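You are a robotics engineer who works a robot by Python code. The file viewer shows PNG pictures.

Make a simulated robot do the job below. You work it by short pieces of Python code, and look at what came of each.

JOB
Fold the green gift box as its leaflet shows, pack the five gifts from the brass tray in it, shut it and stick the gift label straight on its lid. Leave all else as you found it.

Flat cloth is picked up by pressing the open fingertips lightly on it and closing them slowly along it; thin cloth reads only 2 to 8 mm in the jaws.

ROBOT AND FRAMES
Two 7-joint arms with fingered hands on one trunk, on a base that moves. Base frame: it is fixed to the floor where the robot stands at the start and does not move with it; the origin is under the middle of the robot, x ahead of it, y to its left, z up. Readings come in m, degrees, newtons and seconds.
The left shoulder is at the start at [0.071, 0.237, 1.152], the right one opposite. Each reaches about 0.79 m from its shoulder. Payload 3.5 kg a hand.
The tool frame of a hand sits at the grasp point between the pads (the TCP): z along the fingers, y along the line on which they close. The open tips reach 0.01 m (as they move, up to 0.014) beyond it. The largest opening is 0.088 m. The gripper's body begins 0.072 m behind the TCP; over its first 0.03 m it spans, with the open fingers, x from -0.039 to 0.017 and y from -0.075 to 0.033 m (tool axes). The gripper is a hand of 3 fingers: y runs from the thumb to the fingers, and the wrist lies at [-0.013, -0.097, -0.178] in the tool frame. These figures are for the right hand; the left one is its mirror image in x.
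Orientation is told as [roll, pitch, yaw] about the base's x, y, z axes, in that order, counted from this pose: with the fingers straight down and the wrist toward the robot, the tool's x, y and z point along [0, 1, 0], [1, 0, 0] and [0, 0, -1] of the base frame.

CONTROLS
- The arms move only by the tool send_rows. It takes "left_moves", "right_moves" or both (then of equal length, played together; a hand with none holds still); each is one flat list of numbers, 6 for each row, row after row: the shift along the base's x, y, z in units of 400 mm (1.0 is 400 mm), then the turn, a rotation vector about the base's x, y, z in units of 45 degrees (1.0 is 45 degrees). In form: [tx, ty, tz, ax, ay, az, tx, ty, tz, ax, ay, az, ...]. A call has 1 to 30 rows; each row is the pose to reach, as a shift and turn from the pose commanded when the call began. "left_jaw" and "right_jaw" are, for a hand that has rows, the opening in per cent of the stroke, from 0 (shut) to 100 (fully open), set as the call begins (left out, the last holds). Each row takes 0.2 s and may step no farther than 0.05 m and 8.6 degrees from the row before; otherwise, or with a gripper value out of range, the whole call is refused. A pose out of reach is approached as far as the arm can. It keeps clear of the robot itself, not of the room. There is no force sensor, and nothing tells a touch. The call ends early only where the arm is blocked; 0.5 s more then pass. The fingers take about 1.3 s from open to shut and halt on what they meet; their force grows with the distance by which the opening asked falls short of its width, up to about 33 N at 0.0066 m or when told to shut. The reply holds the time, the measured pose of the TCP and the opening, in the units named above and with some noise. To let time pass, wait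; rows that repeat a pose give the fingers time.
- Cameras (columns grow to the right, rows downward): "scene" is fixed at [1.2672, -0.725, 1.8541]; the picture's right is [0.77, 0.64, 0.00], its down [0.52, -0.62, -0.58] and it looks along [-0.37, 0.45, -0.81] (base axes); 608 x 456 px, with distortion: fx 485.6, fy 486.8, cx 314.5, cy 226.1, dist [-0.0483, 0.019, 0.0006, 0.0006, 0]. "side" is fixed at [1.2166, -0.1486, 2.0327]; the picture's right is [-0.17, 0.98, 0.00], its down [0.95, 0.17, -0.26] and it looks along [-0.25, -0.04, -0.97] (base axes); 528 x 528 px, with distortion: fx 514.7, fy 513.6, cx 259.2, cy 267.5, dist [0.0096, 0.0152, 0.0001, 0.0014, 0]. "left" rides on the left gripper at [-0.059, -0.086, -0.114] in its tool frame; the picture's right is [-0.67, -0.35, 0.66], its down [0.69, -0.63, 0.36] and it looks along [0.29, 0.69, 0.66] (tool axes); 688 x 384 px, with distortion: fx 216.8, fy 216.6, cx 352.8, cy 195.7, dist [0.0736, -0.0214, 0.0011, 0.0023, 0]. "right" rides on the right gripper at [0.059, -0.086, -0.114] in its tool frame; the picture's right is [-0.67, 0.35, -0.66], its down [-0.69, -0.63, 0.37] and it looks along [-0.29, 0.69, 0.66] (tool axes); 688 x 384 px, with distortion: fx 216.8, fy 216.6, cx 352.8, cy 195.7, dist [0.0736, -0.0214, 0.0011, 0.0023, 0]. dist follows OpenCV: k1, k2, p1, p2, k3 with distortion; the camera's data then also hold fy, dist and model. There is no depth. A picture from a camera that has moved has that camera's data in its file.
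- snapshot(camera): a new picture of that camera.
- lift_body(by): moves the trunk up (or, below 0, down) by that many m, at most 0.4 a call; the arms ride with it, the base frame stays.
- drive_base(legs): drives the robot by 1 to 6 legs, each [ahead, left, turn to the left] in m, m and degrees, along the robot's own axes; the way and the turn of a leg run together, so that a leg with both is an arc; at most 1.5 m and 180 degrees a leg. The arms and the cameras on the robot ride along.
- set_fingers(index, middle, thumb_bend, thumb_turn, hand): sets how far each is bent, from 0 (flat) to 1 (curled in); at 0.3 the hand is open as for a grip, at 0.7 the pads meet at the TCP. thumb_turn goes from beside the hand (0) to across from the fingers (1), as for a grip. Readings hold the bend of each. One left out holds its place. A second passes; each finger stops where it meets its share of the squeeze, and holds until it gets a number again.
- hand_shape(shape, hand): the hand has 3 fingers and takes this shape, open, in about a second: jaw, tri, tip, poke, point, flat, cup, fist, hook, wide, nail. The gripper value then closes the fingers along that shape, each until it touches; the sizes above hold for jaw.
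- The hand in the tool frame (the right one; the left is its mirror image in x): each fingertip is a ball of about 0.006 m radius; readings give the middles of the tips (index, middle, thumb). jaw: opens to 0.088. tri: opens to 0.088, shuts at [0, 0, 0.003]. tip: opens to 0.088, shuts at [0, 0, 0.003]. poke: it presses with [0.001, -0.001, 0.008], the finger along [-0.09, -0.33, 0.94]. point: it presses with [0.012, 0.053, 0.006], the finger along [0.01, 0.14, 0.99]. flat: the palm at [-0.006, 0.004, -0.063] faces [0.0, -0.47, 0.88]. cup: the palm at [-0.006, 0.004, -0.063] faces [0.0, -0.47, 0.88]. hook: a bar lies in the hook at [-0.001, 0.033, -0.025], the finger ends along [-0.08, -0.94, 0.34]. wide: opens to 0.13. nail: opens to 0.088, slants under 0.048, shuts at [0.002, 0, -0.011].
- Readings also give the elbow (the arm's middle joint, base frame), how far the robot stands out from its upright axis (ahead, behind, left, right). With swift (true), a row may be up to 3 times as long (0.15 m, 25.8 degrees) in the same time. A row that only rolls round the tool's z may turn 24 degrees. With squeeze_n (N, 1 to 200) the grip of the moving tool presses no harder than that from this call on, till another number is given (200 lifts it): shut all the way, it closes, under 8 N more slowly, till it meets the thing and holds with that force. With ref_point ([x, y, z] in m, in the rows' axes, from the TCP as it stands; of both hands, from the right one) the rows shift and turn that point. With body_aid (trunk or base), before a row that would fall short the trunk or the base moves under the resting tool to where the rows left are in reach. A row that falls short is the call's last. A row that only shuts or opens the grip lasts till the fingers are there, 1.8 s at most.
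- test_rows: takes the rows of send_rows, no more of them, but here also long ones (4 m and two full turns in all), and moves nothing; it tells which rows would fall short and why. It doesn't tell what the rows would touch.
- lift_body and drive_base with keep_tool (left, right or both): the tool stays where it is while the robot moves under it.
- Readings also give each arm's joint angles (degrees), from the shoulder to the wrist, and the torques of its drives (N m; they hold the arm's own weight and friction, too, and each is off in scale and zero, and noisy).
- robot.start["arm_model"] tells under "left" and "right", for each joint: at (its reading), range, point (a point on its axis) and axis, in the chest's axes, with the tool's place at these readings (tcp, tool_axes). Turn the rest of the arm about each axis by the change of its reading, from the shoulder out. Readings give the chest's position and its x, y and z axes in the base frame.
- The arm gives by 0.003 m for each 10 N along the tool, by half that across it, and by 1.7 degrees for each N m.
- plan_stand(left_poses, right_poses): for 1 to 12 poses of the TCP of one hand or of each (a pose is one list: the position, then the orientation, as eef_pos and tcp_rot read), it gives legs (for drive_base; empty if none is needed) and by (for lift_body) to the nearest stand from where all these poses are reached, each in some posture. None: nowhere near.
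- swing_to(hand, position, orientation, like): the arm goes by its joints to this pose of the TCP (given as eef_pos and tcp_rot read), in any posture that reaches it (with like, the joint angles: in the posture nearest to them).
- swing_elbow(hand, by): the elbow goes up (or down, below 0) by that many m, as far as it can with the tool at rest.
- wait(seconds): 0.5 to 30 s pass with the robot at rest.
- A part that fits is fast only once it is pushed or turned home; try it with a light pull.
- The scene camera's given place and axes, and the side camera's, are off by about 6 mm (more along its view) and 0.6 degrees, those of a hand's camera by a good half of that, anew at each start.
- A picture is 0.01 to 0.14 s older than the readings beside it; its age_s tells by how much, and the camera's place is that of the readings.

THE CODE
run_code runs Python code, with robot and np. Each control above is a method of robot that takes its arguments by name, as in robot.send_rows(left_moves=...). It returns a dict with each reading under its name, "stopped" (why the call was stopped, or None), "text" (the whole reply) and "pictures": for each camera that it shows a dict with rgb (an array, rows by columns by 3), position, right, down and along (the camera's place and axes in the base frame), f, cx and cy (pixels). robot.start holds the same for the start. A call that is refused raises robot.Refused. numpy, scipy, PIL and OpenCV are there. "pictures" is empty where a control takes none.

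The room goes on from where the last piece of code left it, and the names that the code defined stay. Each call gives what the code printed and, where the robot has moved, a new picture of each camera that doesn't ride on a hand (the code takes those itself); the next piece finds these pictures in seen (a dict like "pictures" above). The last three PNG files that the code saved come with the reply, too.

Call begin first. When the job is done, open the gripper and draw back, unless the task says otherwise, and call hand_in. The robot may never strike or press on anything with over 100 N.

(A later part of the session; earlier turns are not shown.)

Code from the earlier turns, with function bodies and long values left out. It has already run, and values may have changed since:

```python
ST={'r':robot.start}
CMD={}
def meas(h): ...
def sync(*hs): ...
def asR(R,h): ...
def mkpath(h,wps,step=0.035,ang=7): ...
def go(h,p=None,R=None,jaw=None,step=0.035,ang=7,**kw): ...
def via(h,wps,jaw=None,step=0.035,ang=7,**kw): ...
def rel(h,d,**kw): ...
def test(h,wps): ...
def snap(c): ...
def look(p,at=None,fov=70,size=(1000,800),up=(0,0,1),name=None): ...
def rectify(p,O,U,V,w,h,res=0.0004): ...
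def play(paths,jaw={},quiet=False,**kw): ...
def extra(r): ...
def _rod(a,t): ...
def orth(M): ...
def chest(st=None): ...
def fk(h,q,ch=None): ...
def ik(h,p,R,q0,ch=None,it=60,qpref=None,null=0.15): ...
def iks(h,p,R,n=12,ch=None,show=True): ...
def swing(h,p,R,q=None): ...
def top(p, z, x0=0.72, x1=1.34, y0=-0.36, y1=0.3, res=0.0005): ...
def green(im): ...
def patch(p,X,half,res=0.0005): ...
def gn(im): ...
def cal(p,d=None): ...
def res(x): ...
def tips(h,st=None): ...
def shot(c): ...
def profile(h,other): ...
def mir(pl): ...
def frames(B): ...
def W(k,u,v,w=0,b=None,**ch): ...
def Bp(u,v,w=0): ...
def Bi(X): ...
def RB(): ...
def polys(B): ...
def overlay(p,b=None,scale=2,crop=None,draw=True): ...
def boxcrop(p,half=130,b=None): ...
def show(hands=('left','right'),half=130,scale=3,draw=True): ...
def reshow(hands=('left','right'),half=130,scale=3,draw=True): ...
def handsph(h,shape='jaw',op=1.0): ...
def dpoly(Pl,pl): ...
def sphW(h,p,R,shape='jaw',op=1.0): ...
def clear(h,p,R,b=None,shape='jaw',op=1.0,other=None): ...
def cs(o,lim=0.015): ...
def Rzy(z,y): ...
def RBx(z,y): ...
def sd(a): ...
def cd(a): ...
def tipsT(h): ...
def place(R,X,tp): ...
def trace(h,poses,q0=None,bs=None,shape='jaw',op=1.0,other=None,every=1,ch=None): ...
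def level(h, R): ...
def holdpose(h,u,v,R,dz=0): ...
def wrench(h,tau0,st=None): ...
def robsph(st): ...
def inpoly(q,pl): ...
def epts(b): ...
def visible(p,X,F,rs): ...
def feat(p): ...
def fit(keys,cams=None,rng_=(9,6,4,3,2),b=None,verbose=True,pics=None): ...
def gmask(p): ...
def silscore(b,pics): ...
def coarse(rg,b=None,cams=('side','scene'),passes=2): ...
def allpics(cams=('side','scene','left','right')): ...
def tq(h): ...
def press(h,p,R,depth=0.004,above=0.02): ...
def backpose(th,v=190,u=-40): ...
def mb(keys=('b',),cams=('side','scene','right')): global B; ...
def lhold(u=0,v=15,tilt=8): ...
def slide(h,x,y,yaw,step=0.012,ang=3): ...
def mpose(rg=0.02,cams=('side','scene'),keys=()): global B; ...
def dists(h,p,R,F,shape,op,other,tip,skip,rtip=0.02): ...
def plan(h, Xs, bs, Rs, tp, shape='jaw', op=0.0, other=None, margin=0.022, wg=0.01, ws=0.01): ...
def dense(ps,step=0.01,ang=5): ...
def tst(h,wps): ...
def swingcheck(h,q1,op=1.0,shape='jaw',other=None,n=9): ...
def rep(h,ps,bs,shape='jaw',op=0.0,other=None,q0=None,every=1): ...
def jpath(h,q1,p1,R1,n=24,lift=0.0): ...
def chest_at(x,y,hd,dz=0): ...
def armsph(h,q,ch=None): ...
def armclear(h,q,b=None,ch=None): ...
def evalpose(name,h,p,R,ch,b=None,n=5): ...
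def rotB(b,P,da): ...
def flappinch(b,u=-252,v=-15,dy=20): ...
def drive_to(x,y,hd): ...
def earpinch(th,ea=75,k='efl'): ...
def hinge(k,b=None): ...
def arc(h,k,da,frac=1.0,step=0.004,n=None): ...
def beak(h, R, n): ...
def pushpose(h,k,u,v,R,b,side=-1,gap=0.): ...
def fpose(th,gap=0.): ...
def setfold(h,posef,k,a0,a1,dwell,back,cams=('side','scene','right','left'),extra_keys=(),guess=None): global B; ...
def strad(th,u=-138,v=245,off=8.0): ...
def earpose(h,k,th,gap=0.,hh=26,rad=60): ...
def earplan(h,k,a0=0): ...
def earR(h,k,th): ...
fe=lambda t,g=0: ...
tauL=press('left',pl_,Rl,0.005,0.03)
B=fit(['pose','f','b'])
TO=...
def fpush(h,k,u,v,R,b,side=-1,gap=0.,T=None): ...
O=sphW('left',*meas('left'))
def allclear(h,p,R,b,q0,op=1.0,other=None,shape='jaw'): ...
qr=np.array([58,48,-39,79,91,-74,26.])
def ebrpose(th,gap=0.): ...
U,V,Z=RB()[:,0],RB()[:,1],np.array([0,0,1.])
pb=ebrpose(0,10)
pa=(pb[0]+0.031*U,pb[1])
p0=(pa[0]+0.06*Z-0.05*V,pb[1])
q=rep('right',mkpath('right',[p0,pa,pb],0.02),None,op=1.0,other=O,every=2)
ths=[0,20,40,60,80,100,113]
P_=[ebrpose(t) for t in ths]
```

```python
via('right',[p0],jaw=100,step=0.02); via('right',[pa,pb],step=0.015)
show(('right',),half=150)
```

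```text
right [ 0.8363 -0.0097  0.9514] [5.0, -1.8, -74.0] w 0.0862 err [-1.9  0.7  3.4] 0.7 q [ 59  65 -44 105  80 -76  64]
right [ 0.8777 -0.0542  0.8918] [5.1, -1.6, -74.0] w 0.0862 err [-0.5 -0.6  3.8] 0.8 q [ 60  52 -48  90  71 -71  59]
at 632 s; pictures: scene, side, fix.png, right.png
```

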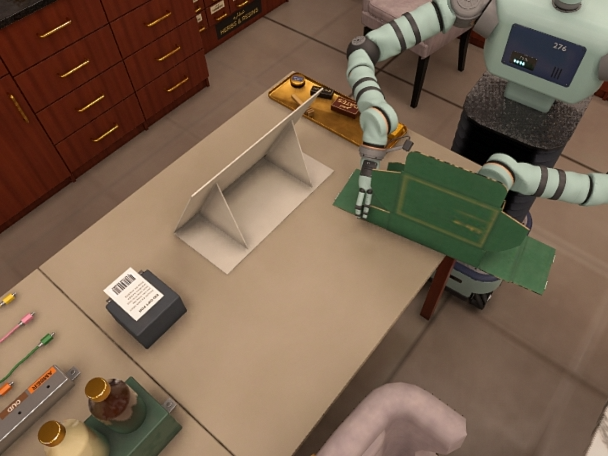

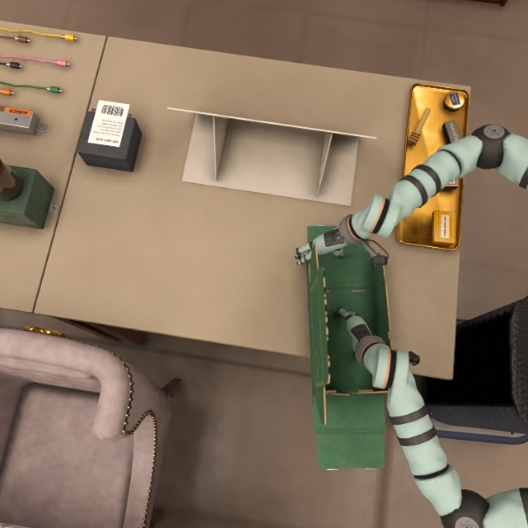

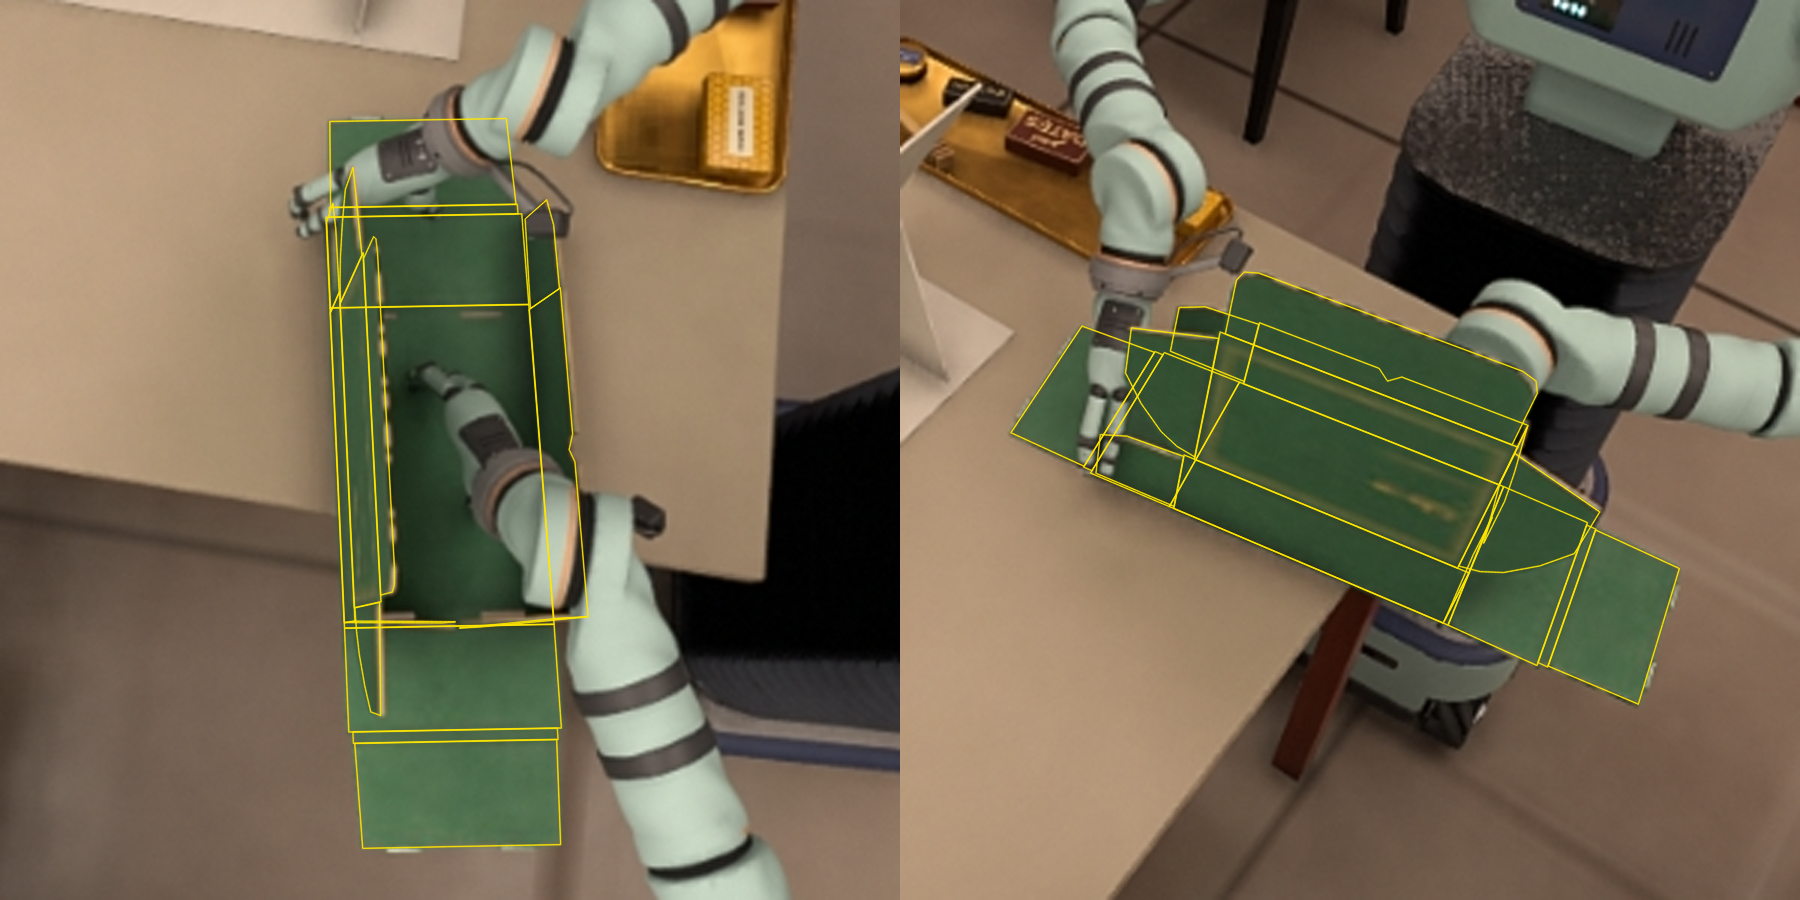

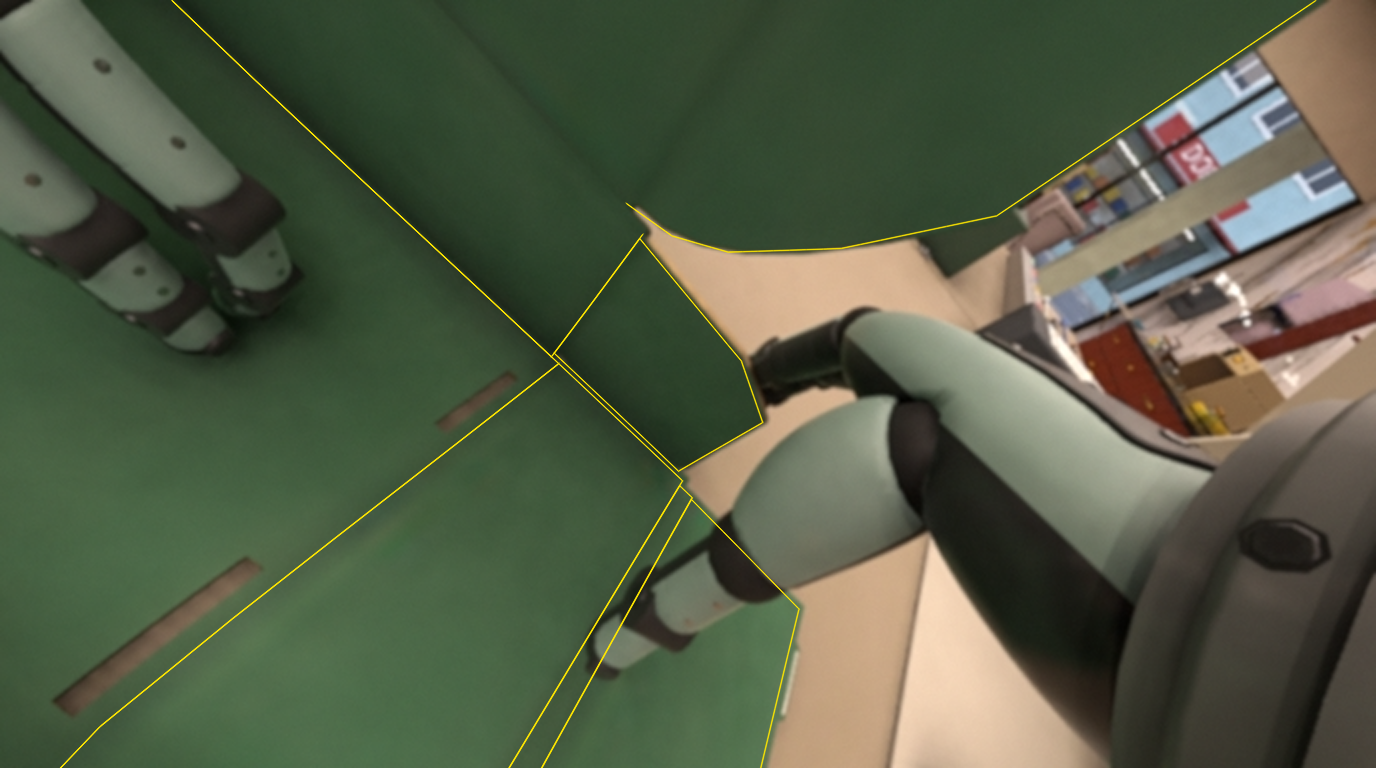

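```python
r=play({'right':dense([CMD['right']]+[ebrpose(t) for t in range(0,51,5)],0.006)[1:]},quiet=True)
allpics();B=coarse({'ebr':10,'b':8},b=dict(B,ebr=50),cams=('side','scene','right'));B=fit(['pose','ebr','b']);reshow(('right',),half=150)
```

```text
coarse {'ebr': 51.5, 'b': 91.951}
fit x 1.0494(±0.2), y 0.0296(±0.1), yaw -169.0(±0.1), ebr 49.9(±0.8), b 92.2(±0.1)
at 638 s; pictures: scene, side, fix.png, right.png
```

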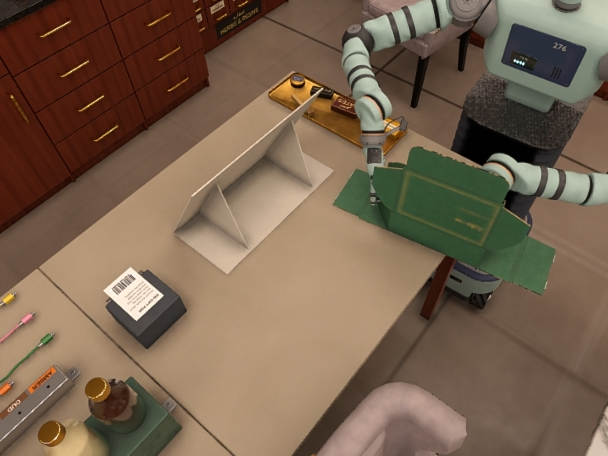

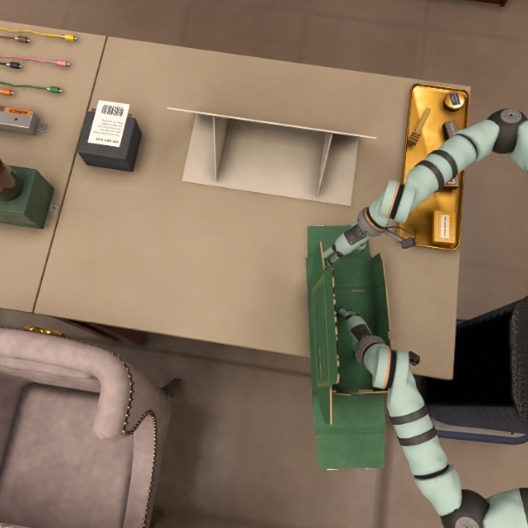

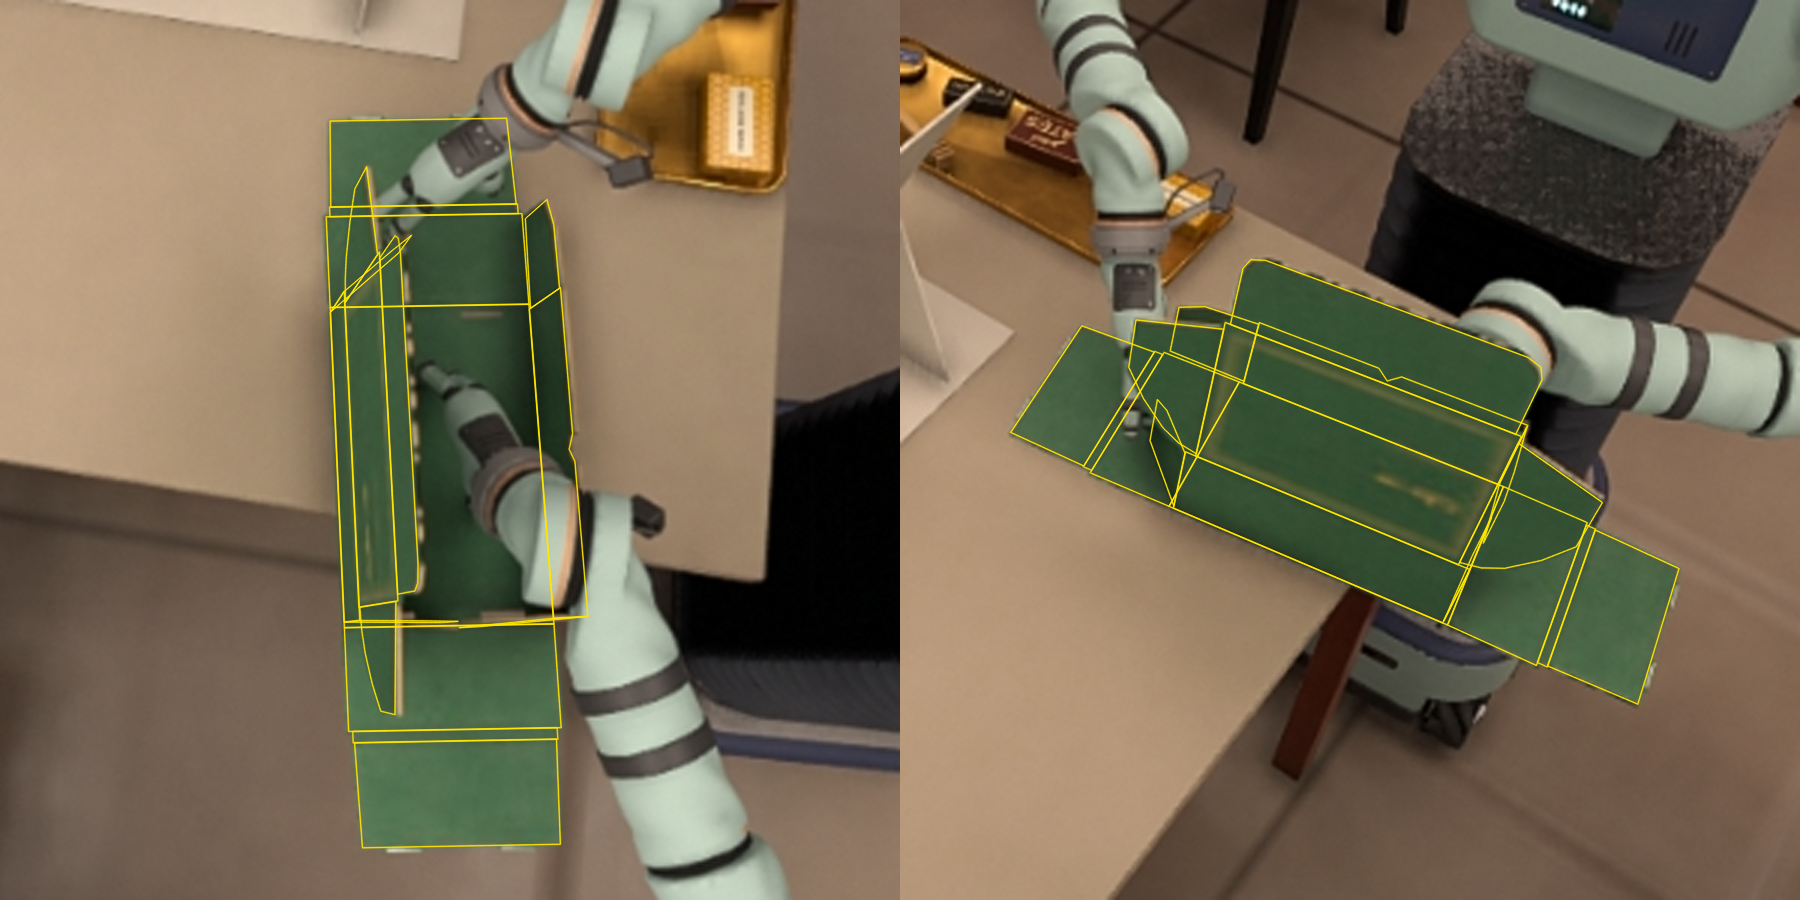

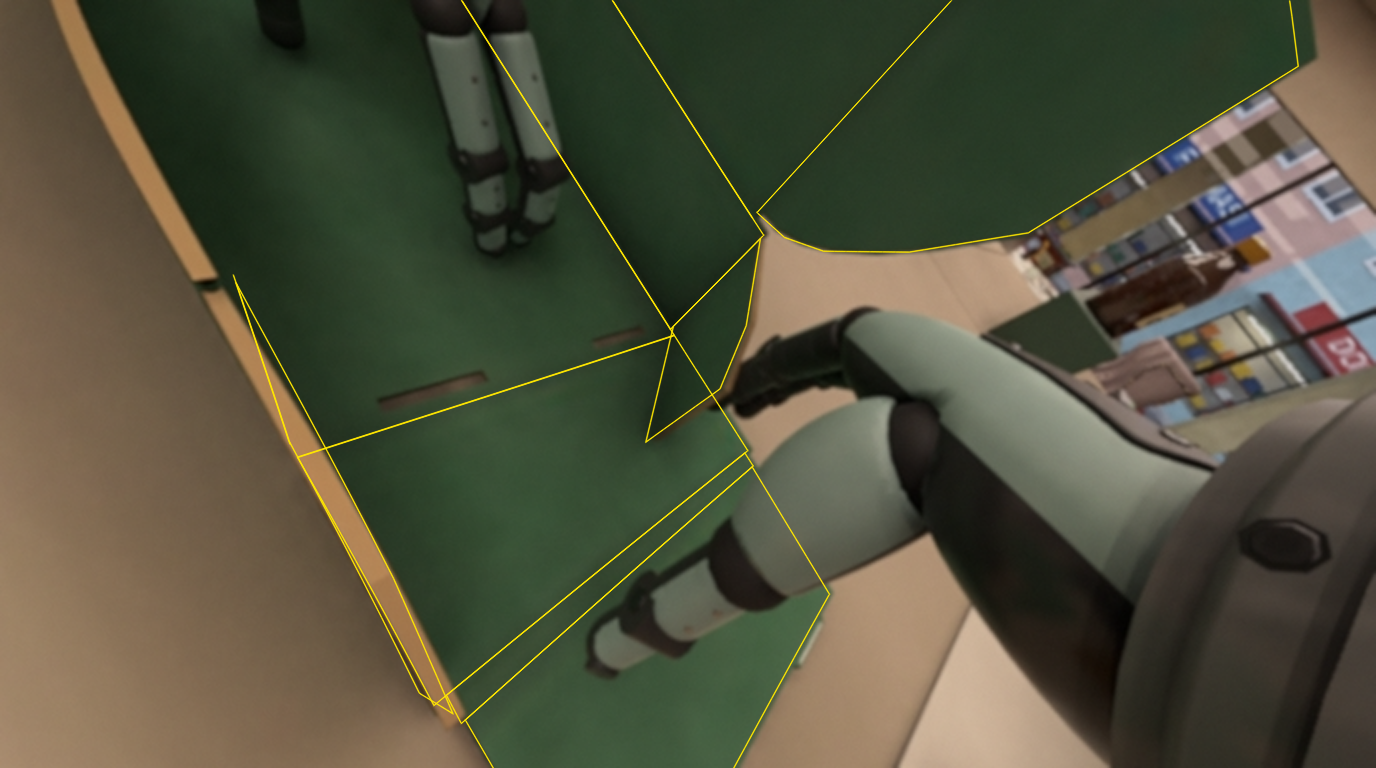

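```python
setfold('right',ebrpose,'ebr',55,113,11,70,extra_keys=('b','f'))
reshow(('right','left'),half=150)
```

```text
fit x 1.0502(±0.2), y 0.0289(±0.1), yaw -168.9(±0.1), ebr 108.1(±1.3)
coarse {'ebr': 79.0}
fit x 1.0496(±0.2), y 0.0293(±0.2), yaw -168.8(±0.1), ebr 81.9(±0.9), b 94.3(±0.2), f 84.7(±0.3)
at 659 s; pictures: scene, side, fix.png, right.png, left.png
```

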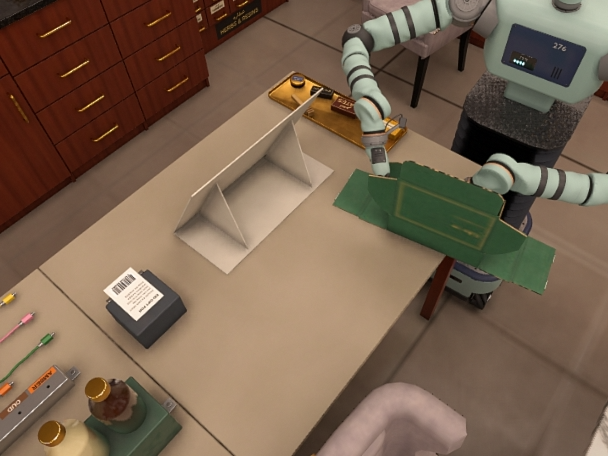

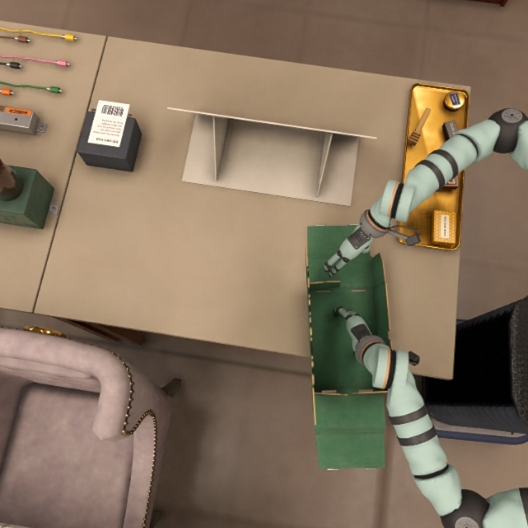

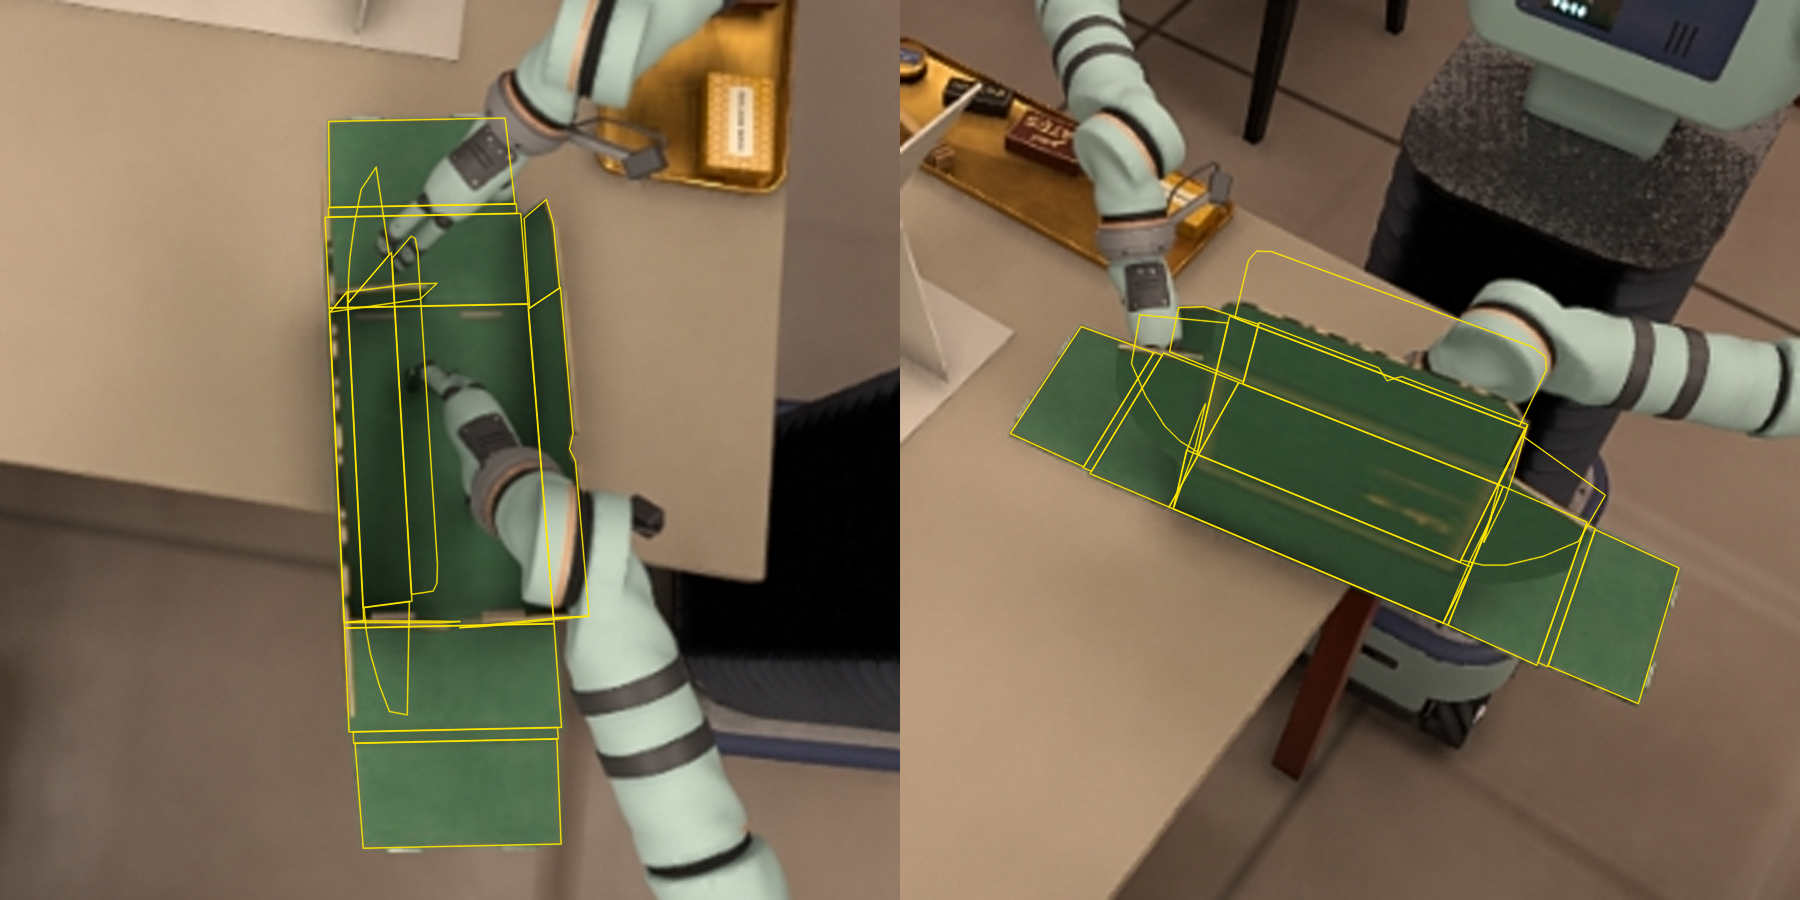

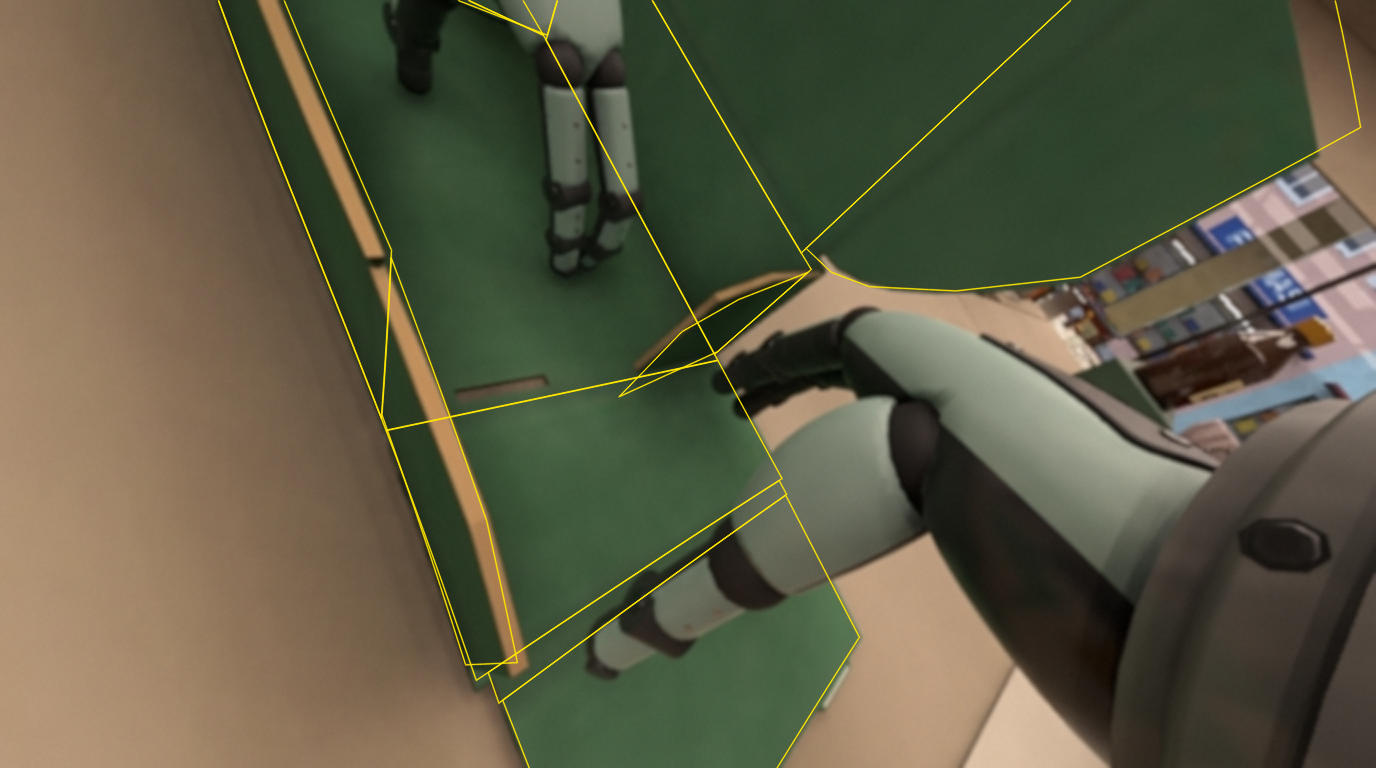

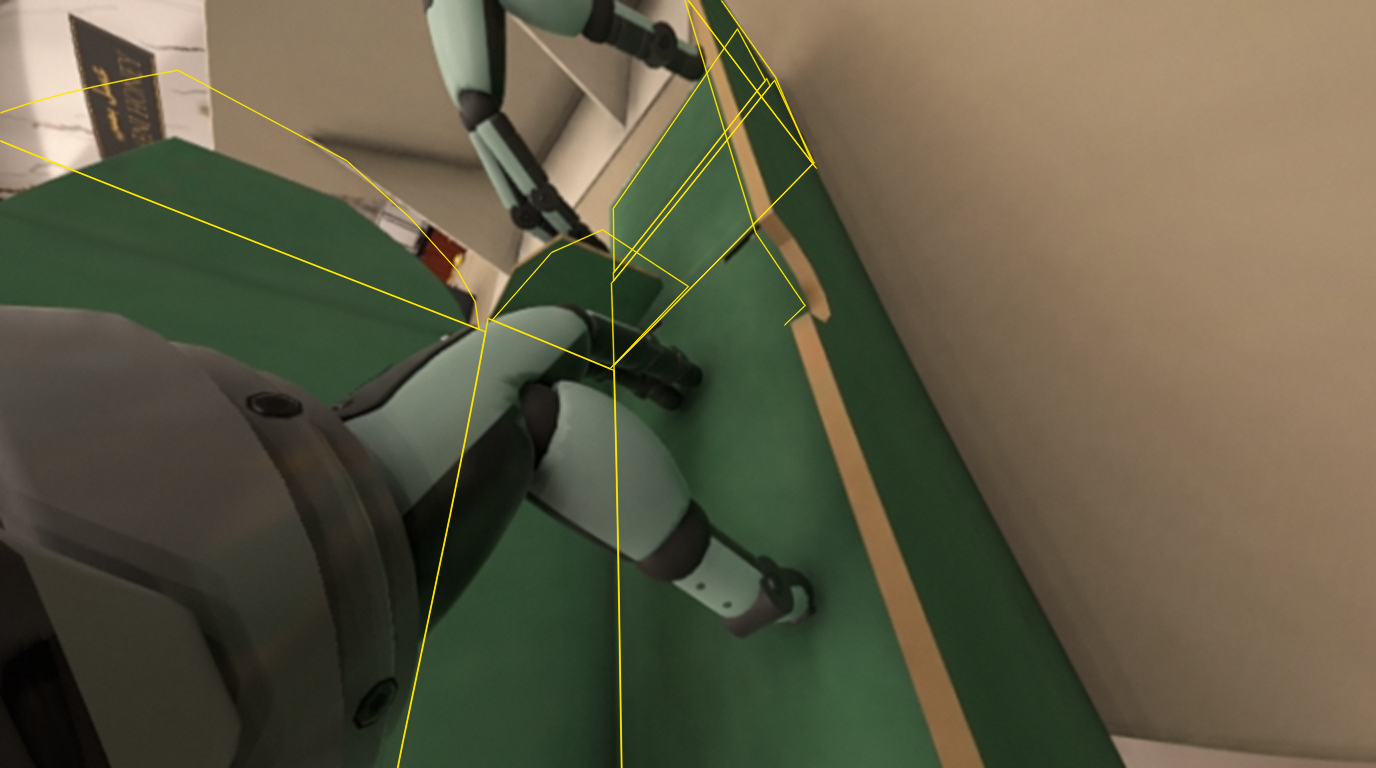

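```python
B['b']=85;B=coarse({'b':8,'ebr':10},cams=('side','scene','right','left'));B=fit(['pose','b','ebr','f','ebl','efl','efr']);reshow(('right','left'),half=150)
print(fit(['lid','dr','dl','t']))
```

```text
coarse {'b': 84.6, 'ebr': 88.433}
fit x 1.0499(±0.2), y 0.0297(±0.2), yaw -168.9(±0.1), b 84.8(±0.1), ebr 83.7(±0.7), f 84.8(±0.3), ebl 89.3(±0.8), efl 86.1(±0.7), efr -0.1(±0.5)
fit lid 0.3(±0.1), dr 0.8(±0.6), dl 1.7(±0.8), t -2.6(±0.7)
{'x': np.float64(1.0498504478016084), 'y': np.float64(0.029727688309213646), 'z': 0.8525, 'yaw': np.float64(-168.85879566099288), 'rx': 0.0, 'ry': 0.0, 'f': np.float64(84.78126982191522), 'b': np.float64(84.76867161281243), 'lid': np.float64(0.2737732797208532), 't': np.float64(-2.6397966784823583), 'efr': np.float64(-0.09165136342049608), 'ebr': np.float64(83.6958265432738), 'sr': 0.0, 'pr': 0.0, 'ir': 0.0, 'dr': np.float64(0.7575505746530731), 'efl': np.float64(86.1422713161593), 'ebl': np.float64(89.26860753174505), 'sl': np.float64(-2.4397748740759697), 'pl': 0.0, 'il': 0.0, 'dl': np.float64(1.7407831860543543)}
at 659 s; pictures: fix.png, right.png, left.png
```

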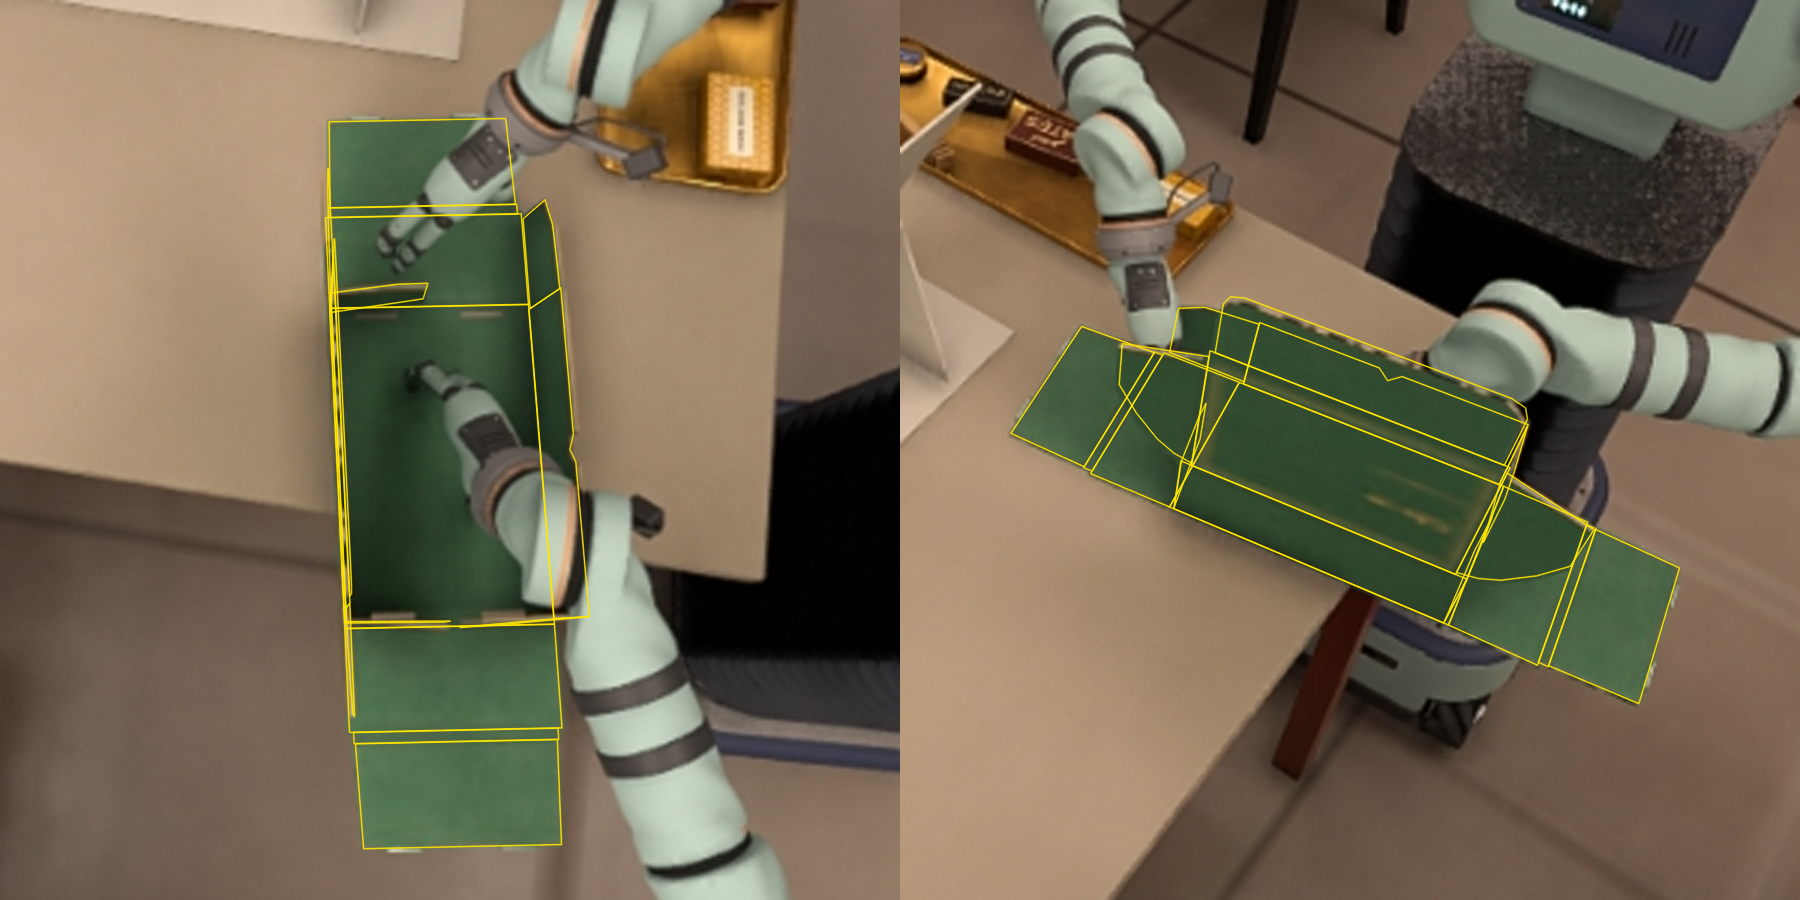

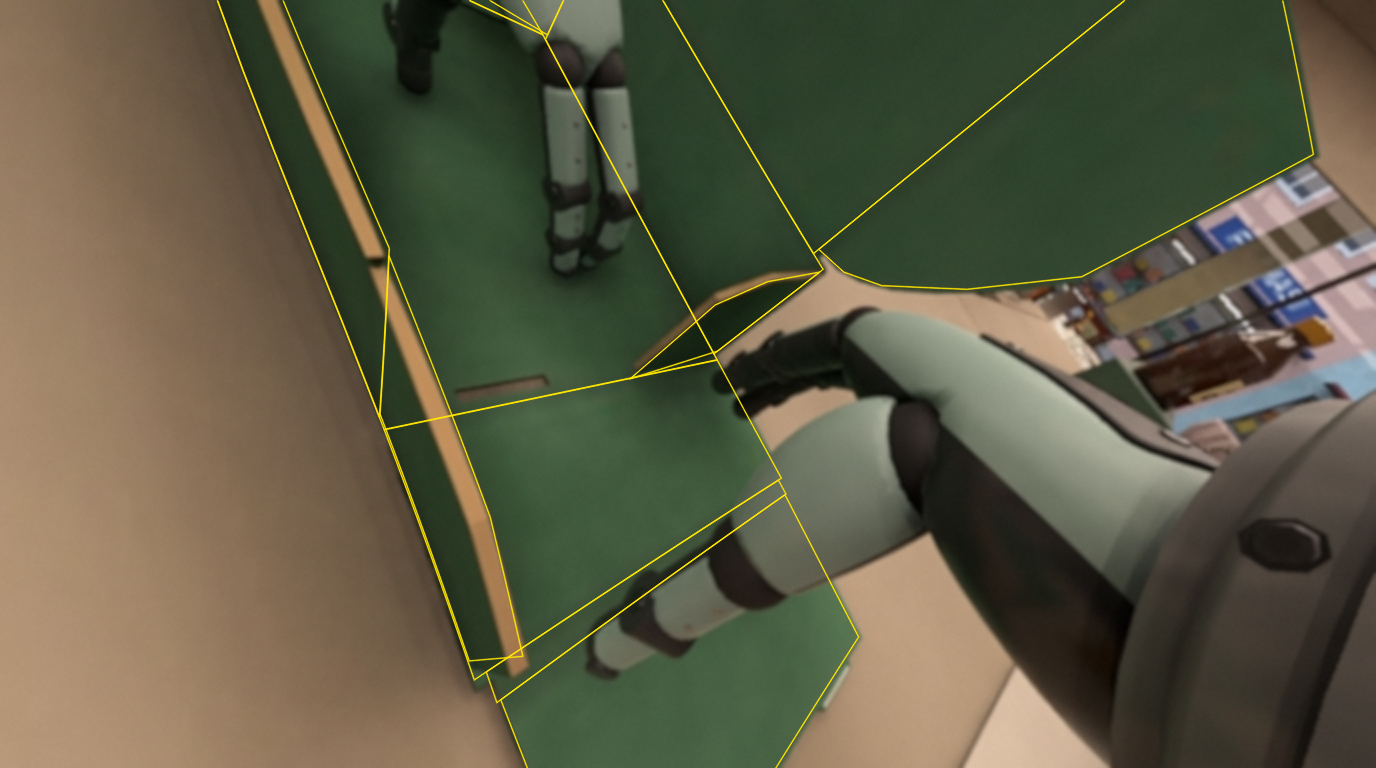

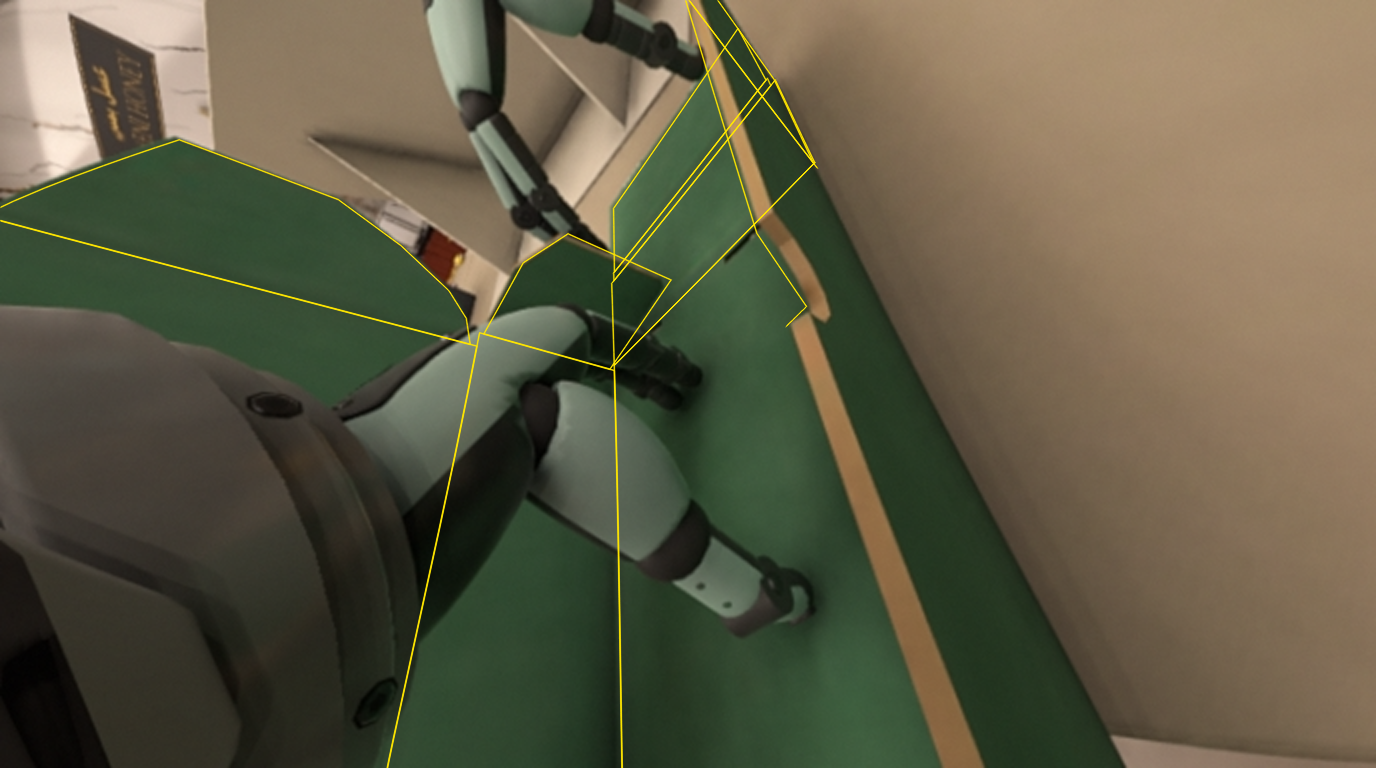

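```python
print(np.round(wrench('left',tauL),1),np.round(tips('left')[:,2],4),tipsT('left'))
p,R=CMD['right'];wp=[(p+0.02*U-0.02*V+0.01*Z,R),(p+0.02*U-0.045*V+0.085*Z,R)]
rep('right',mkpath('right',wp,0.02),None,op=1.0,other=O,every=2)
via('right',wp,step=0.02);go('right',jaw=0)
for th in (0,30,60,90,113):
    p,R=earpose('right','efr',th,0,26,52);q,e,o=allclear('right',p,R,dict(B,efr=th),ST['r']['right_joint angles'],op=0,other=O);print(th,np.round(q).astype(int),round(e,3),cs(o,0.04))
```

```text
[-2.1 -0.8 -9.8] [0.8595 0.86   0.8612] [[-0.0051  0.0485  0.0019]
 [ 0.0089  0.0495  0.0033]
 [-0.0008 -0.047  -0.0006]]
0 z [-0.11  0.   -0.99] y [-0.51  0.86  0.06] [ 51  62 -44 101  89 -60  24]  elb [0.57 0.29 1.06] {} {}
2 z [-0.11  0.   -0.99] y [-0.51  0.86  0.06] [ 50  66 -41 106  92 -62  26]  elb [0.56 0.3  1.07] {} {}
4 z [-0.11  0.   -0.99] y [-0.51  0.86  0.06] [ 52  70 -39 110  96 -65  30]  elb [0.55 0.3  1.1 ] {} {}
5 z [-0.11  0.   -0.99] y [-0.51  0.86  0.06] [ 53  72 -39 112  99 -67  31]  elb [0.54 0.3  1.11] {} {}
right [0.8455 0.049  0.9741] [5.2, -2.9, -48.0] w 0.0855 err [-0.7 -0.4  3.8] 0.4 q [ 56  73 -40 112 100 -66  32]
right [0.8457 0.049  0.9744] [5.3, -2.9, -48.0] w 0.0001 err [-0.5 -0.4  4.1] 0.4 q [ 56  73 -40 112 100 -67  32]
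0 [ 35  76 -61 113  52  25 -14] 0.0 {'f': 37, 'efr': 0, 'sr': 20, 'pr': 33, 'ir': 40, 'table': 9, 'tray': -20, 'Atable': 31, 'Atray': -9}
30 [ 14  43 -12 101 129 -44 -70] 0.0 {'base': 37, 'f': 33, 'efr': -1, 'sr': 14, 'pr': 27, 'ir': 33, 'table': 15, 'tray': -20, 'Atable': 30, 'Atray': -10}
60 [ 24  39 -12  89 135 -58 -66] 0.0 {'base': 36, 'efr': 1, 'sr': 17, 'pr': 32, 'ir': 36, 'table': 20, 'tray': -18, 'Atable': 29, 'Atray': -11}
90 [ 33  36 -15  78 142 -71 -60] 0.0 {'base': 20, 'efr': 1, 'ebr': 16, 'sr': 17, 'ir': 33, 'table': 21, 'tray': -12, 'leaflet': 5, 'Atable': 32, 'Atray': -7, 'Aleaflet': 5}
113 [ 38  34 -18  70 146 -80 -55] 0.0 {'base': 17, 'efr': 1, 'ebr': 14, 'sr': 18, 'ir': 30, 'table': 20, 'tray': -3, 'leaflet': 0, 'hand': 32, 'Air': 34, 'Atable': 31, 'Atray': -4, 'Aleaflet': 0}
at 666 s; pictures: scene, side
```

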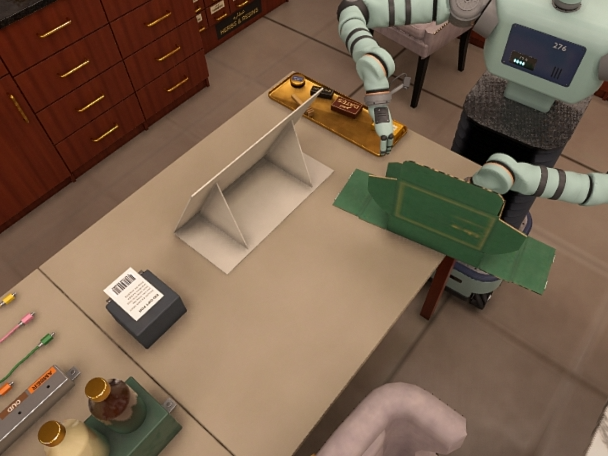

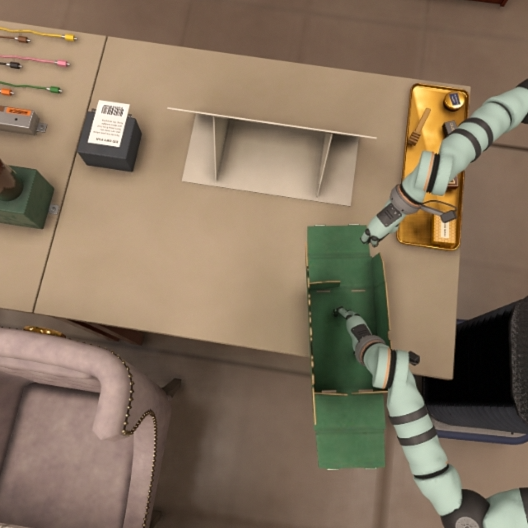

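```python
def efrpose(th,gap=0.):
    a=np.interp(th,[0,40,80,115],[12,35,55,62]);n=np.array([-sd(th),cd(th)]);t=0.16
    R=RBx((t*n[0],t*n[1],-1),(-sd(a),cd(a),0))
    return fpush('right','efr',118+54,-(78+34),R,dict(B,efr=th),gap=gap)
pb=efrpose(0,12);pa=(pb[0]+0.09*Z-0.01*V,pb[1])
q=rep('right',mkpath('right',[pa,pb],0.02),None,op=1.0,other=O,every=2)
ths=[0,20,40,60,80,100,116];P_=[efrpose(t) for t in ths];rep('right',P_,[dict(B,efr=t) for t in ths],op=1.0,other=O,q0=q);tst('right',[pa,pb]+P_)
for p,R in P_: print(cs(clear('right',p,R,B,'jaw',1.0,O),0.04), np.round(p+R@TO['right'][2],3))
```

```text
0 z [-0.1   0.03 -0.99] y [-0.46  0.88  0.07] [ 53  75 -40 118  93 -64  39]  elb [0.54 0.32 1.12] {} {}
2 z [-0.06  0.08 -0.99] y [-0.36  0.93  0.1 ] [ 49  80 -39 130  80 -67  58]  elb [0.52 0.34 1.12] {} {}
4 z [-0.02  0.13 -0.99] y [-0.26  0.96  0.14] [ 45  81 -37 141  71 -76  77] e0.006 elb [0.52 0.35 1.12] {} {}
6 z [-0.    0.16 -0.99] y [-0.21  0.97  0.15] [ 37  76 -33 141  65 -85  83] e0.051 elb [0.52 0.35 1.09] {} {}
8 z [-0.    0.16 -0.99] y [-0.21  0.97  0.15] [ 30  69 -33 141  57 -84  78] e0.018 elb [0.53 0.36 1.04] {} {}
10 z [-0.    0.16 -0.99] y [-0.21  0.97  0.15] [ 26  65 -34 139  50 -81  74]  elb [0.54 0.38 1.01] {} {}
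0 z [-0.    0.16 -0.99] y [-0.21  0.97  0.15] [ 27  63 -34 137  51 -81  73]  elb [0.54 0.37 1.01] {'efr': 1} {}
1 z [-0.05  0.15 -0.99] y [-0.4   0.9   0.16] [ 30  69 -34 129  59 -62  52]  elb [0.53 0.37 1.04] {'efr': 1} {}
2 z [-0.1   0.12 -0.99] y [-0.56  0.81  0.16] [ 37  72 -39 118  78 -48  23]  elb [0.53 0.35 1.07] {'efr': 1, 'tray': -3} {}
3 z [-0.14  0.08 -0.99] y [-0.69  0.7   0.15] [ 43  69 -42 108  97 -50   1]  elb [0.54 0.33 1.07] {'efr': 1} {}
4 z [-0.16  0.03 -0.99] y [-0.81  0.58  0.14] [ 48  63 -42  99 112 -59 -14]  elb [0.56 0.3  1.06] {'efr': 1} {'Aleaflet': 38}
5 z [-0.16 -0.03 -0.99] y [-0.84  0.52  0.12] [ 51  59 -43  94 116 -66 -14]  elb [0.58 0.28 1.05] {'efr': 1} {'Aleaflet': 36}
6 z [-0.14 -0.07 -0.99] y [-0.87  0.48  0.09] [ 53  56 -43  92 118 -71 -13]  elb [0.6  0.27 1.05] {'efr': 1} {}
right hand would fall short: row 1 (row 1: joint 4 at its end (1 is at the shoulder); short by 0.009 m and 2.0 degrees; another posture of the arm reaches the last pose; with body_aid the robot looks for a place from which the rows are in reach)
{'f': 33, 'efr': 1, 'sr': 28, 'pr': 36, 'table': 15, 'tray': 26} [0.833 0.179 0.872]
{'f': 32, 'efr': -9, 'sr': 28, 'pr': 35, 'table': 17, 'tray': 12} [0.818 0.153 0.873]
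{'efr': 13, 'sr': 28, 'pr': 34, 'ir': 38, 'table': 18, 'tray': -3} [0.803 0.115 0.874]
{'efr': 19, 'sr': 29, 'pr': 36, 'ir': 32, 'table': 19, 'tray': 16} [0.808 0.089 0.876]
{'base': 33, 'efr': 14, 'ebr': 24, 'sr': 27, 'pr': 23, 'ir': 19, 'table': 21, 'tray': 40, 'leaflet': 37} [0.819 0.068 0.878]
{'base': 30, 'efr': 6, 'ebr': 14, 'sr': 21, 'pr': 20, 'ir': 20, 'table': 24, 'leaflet': 36} [0.835 0.063 0.88 ]
{'base': 29, 'efr': 2, 'ebr': 17, 'sr': 22, 'pr': 23, 'ir': 25, 'table': 26, 'hand': 30} [0.848 0.063 0.882]
at 669 s; pictures: scene, side
```

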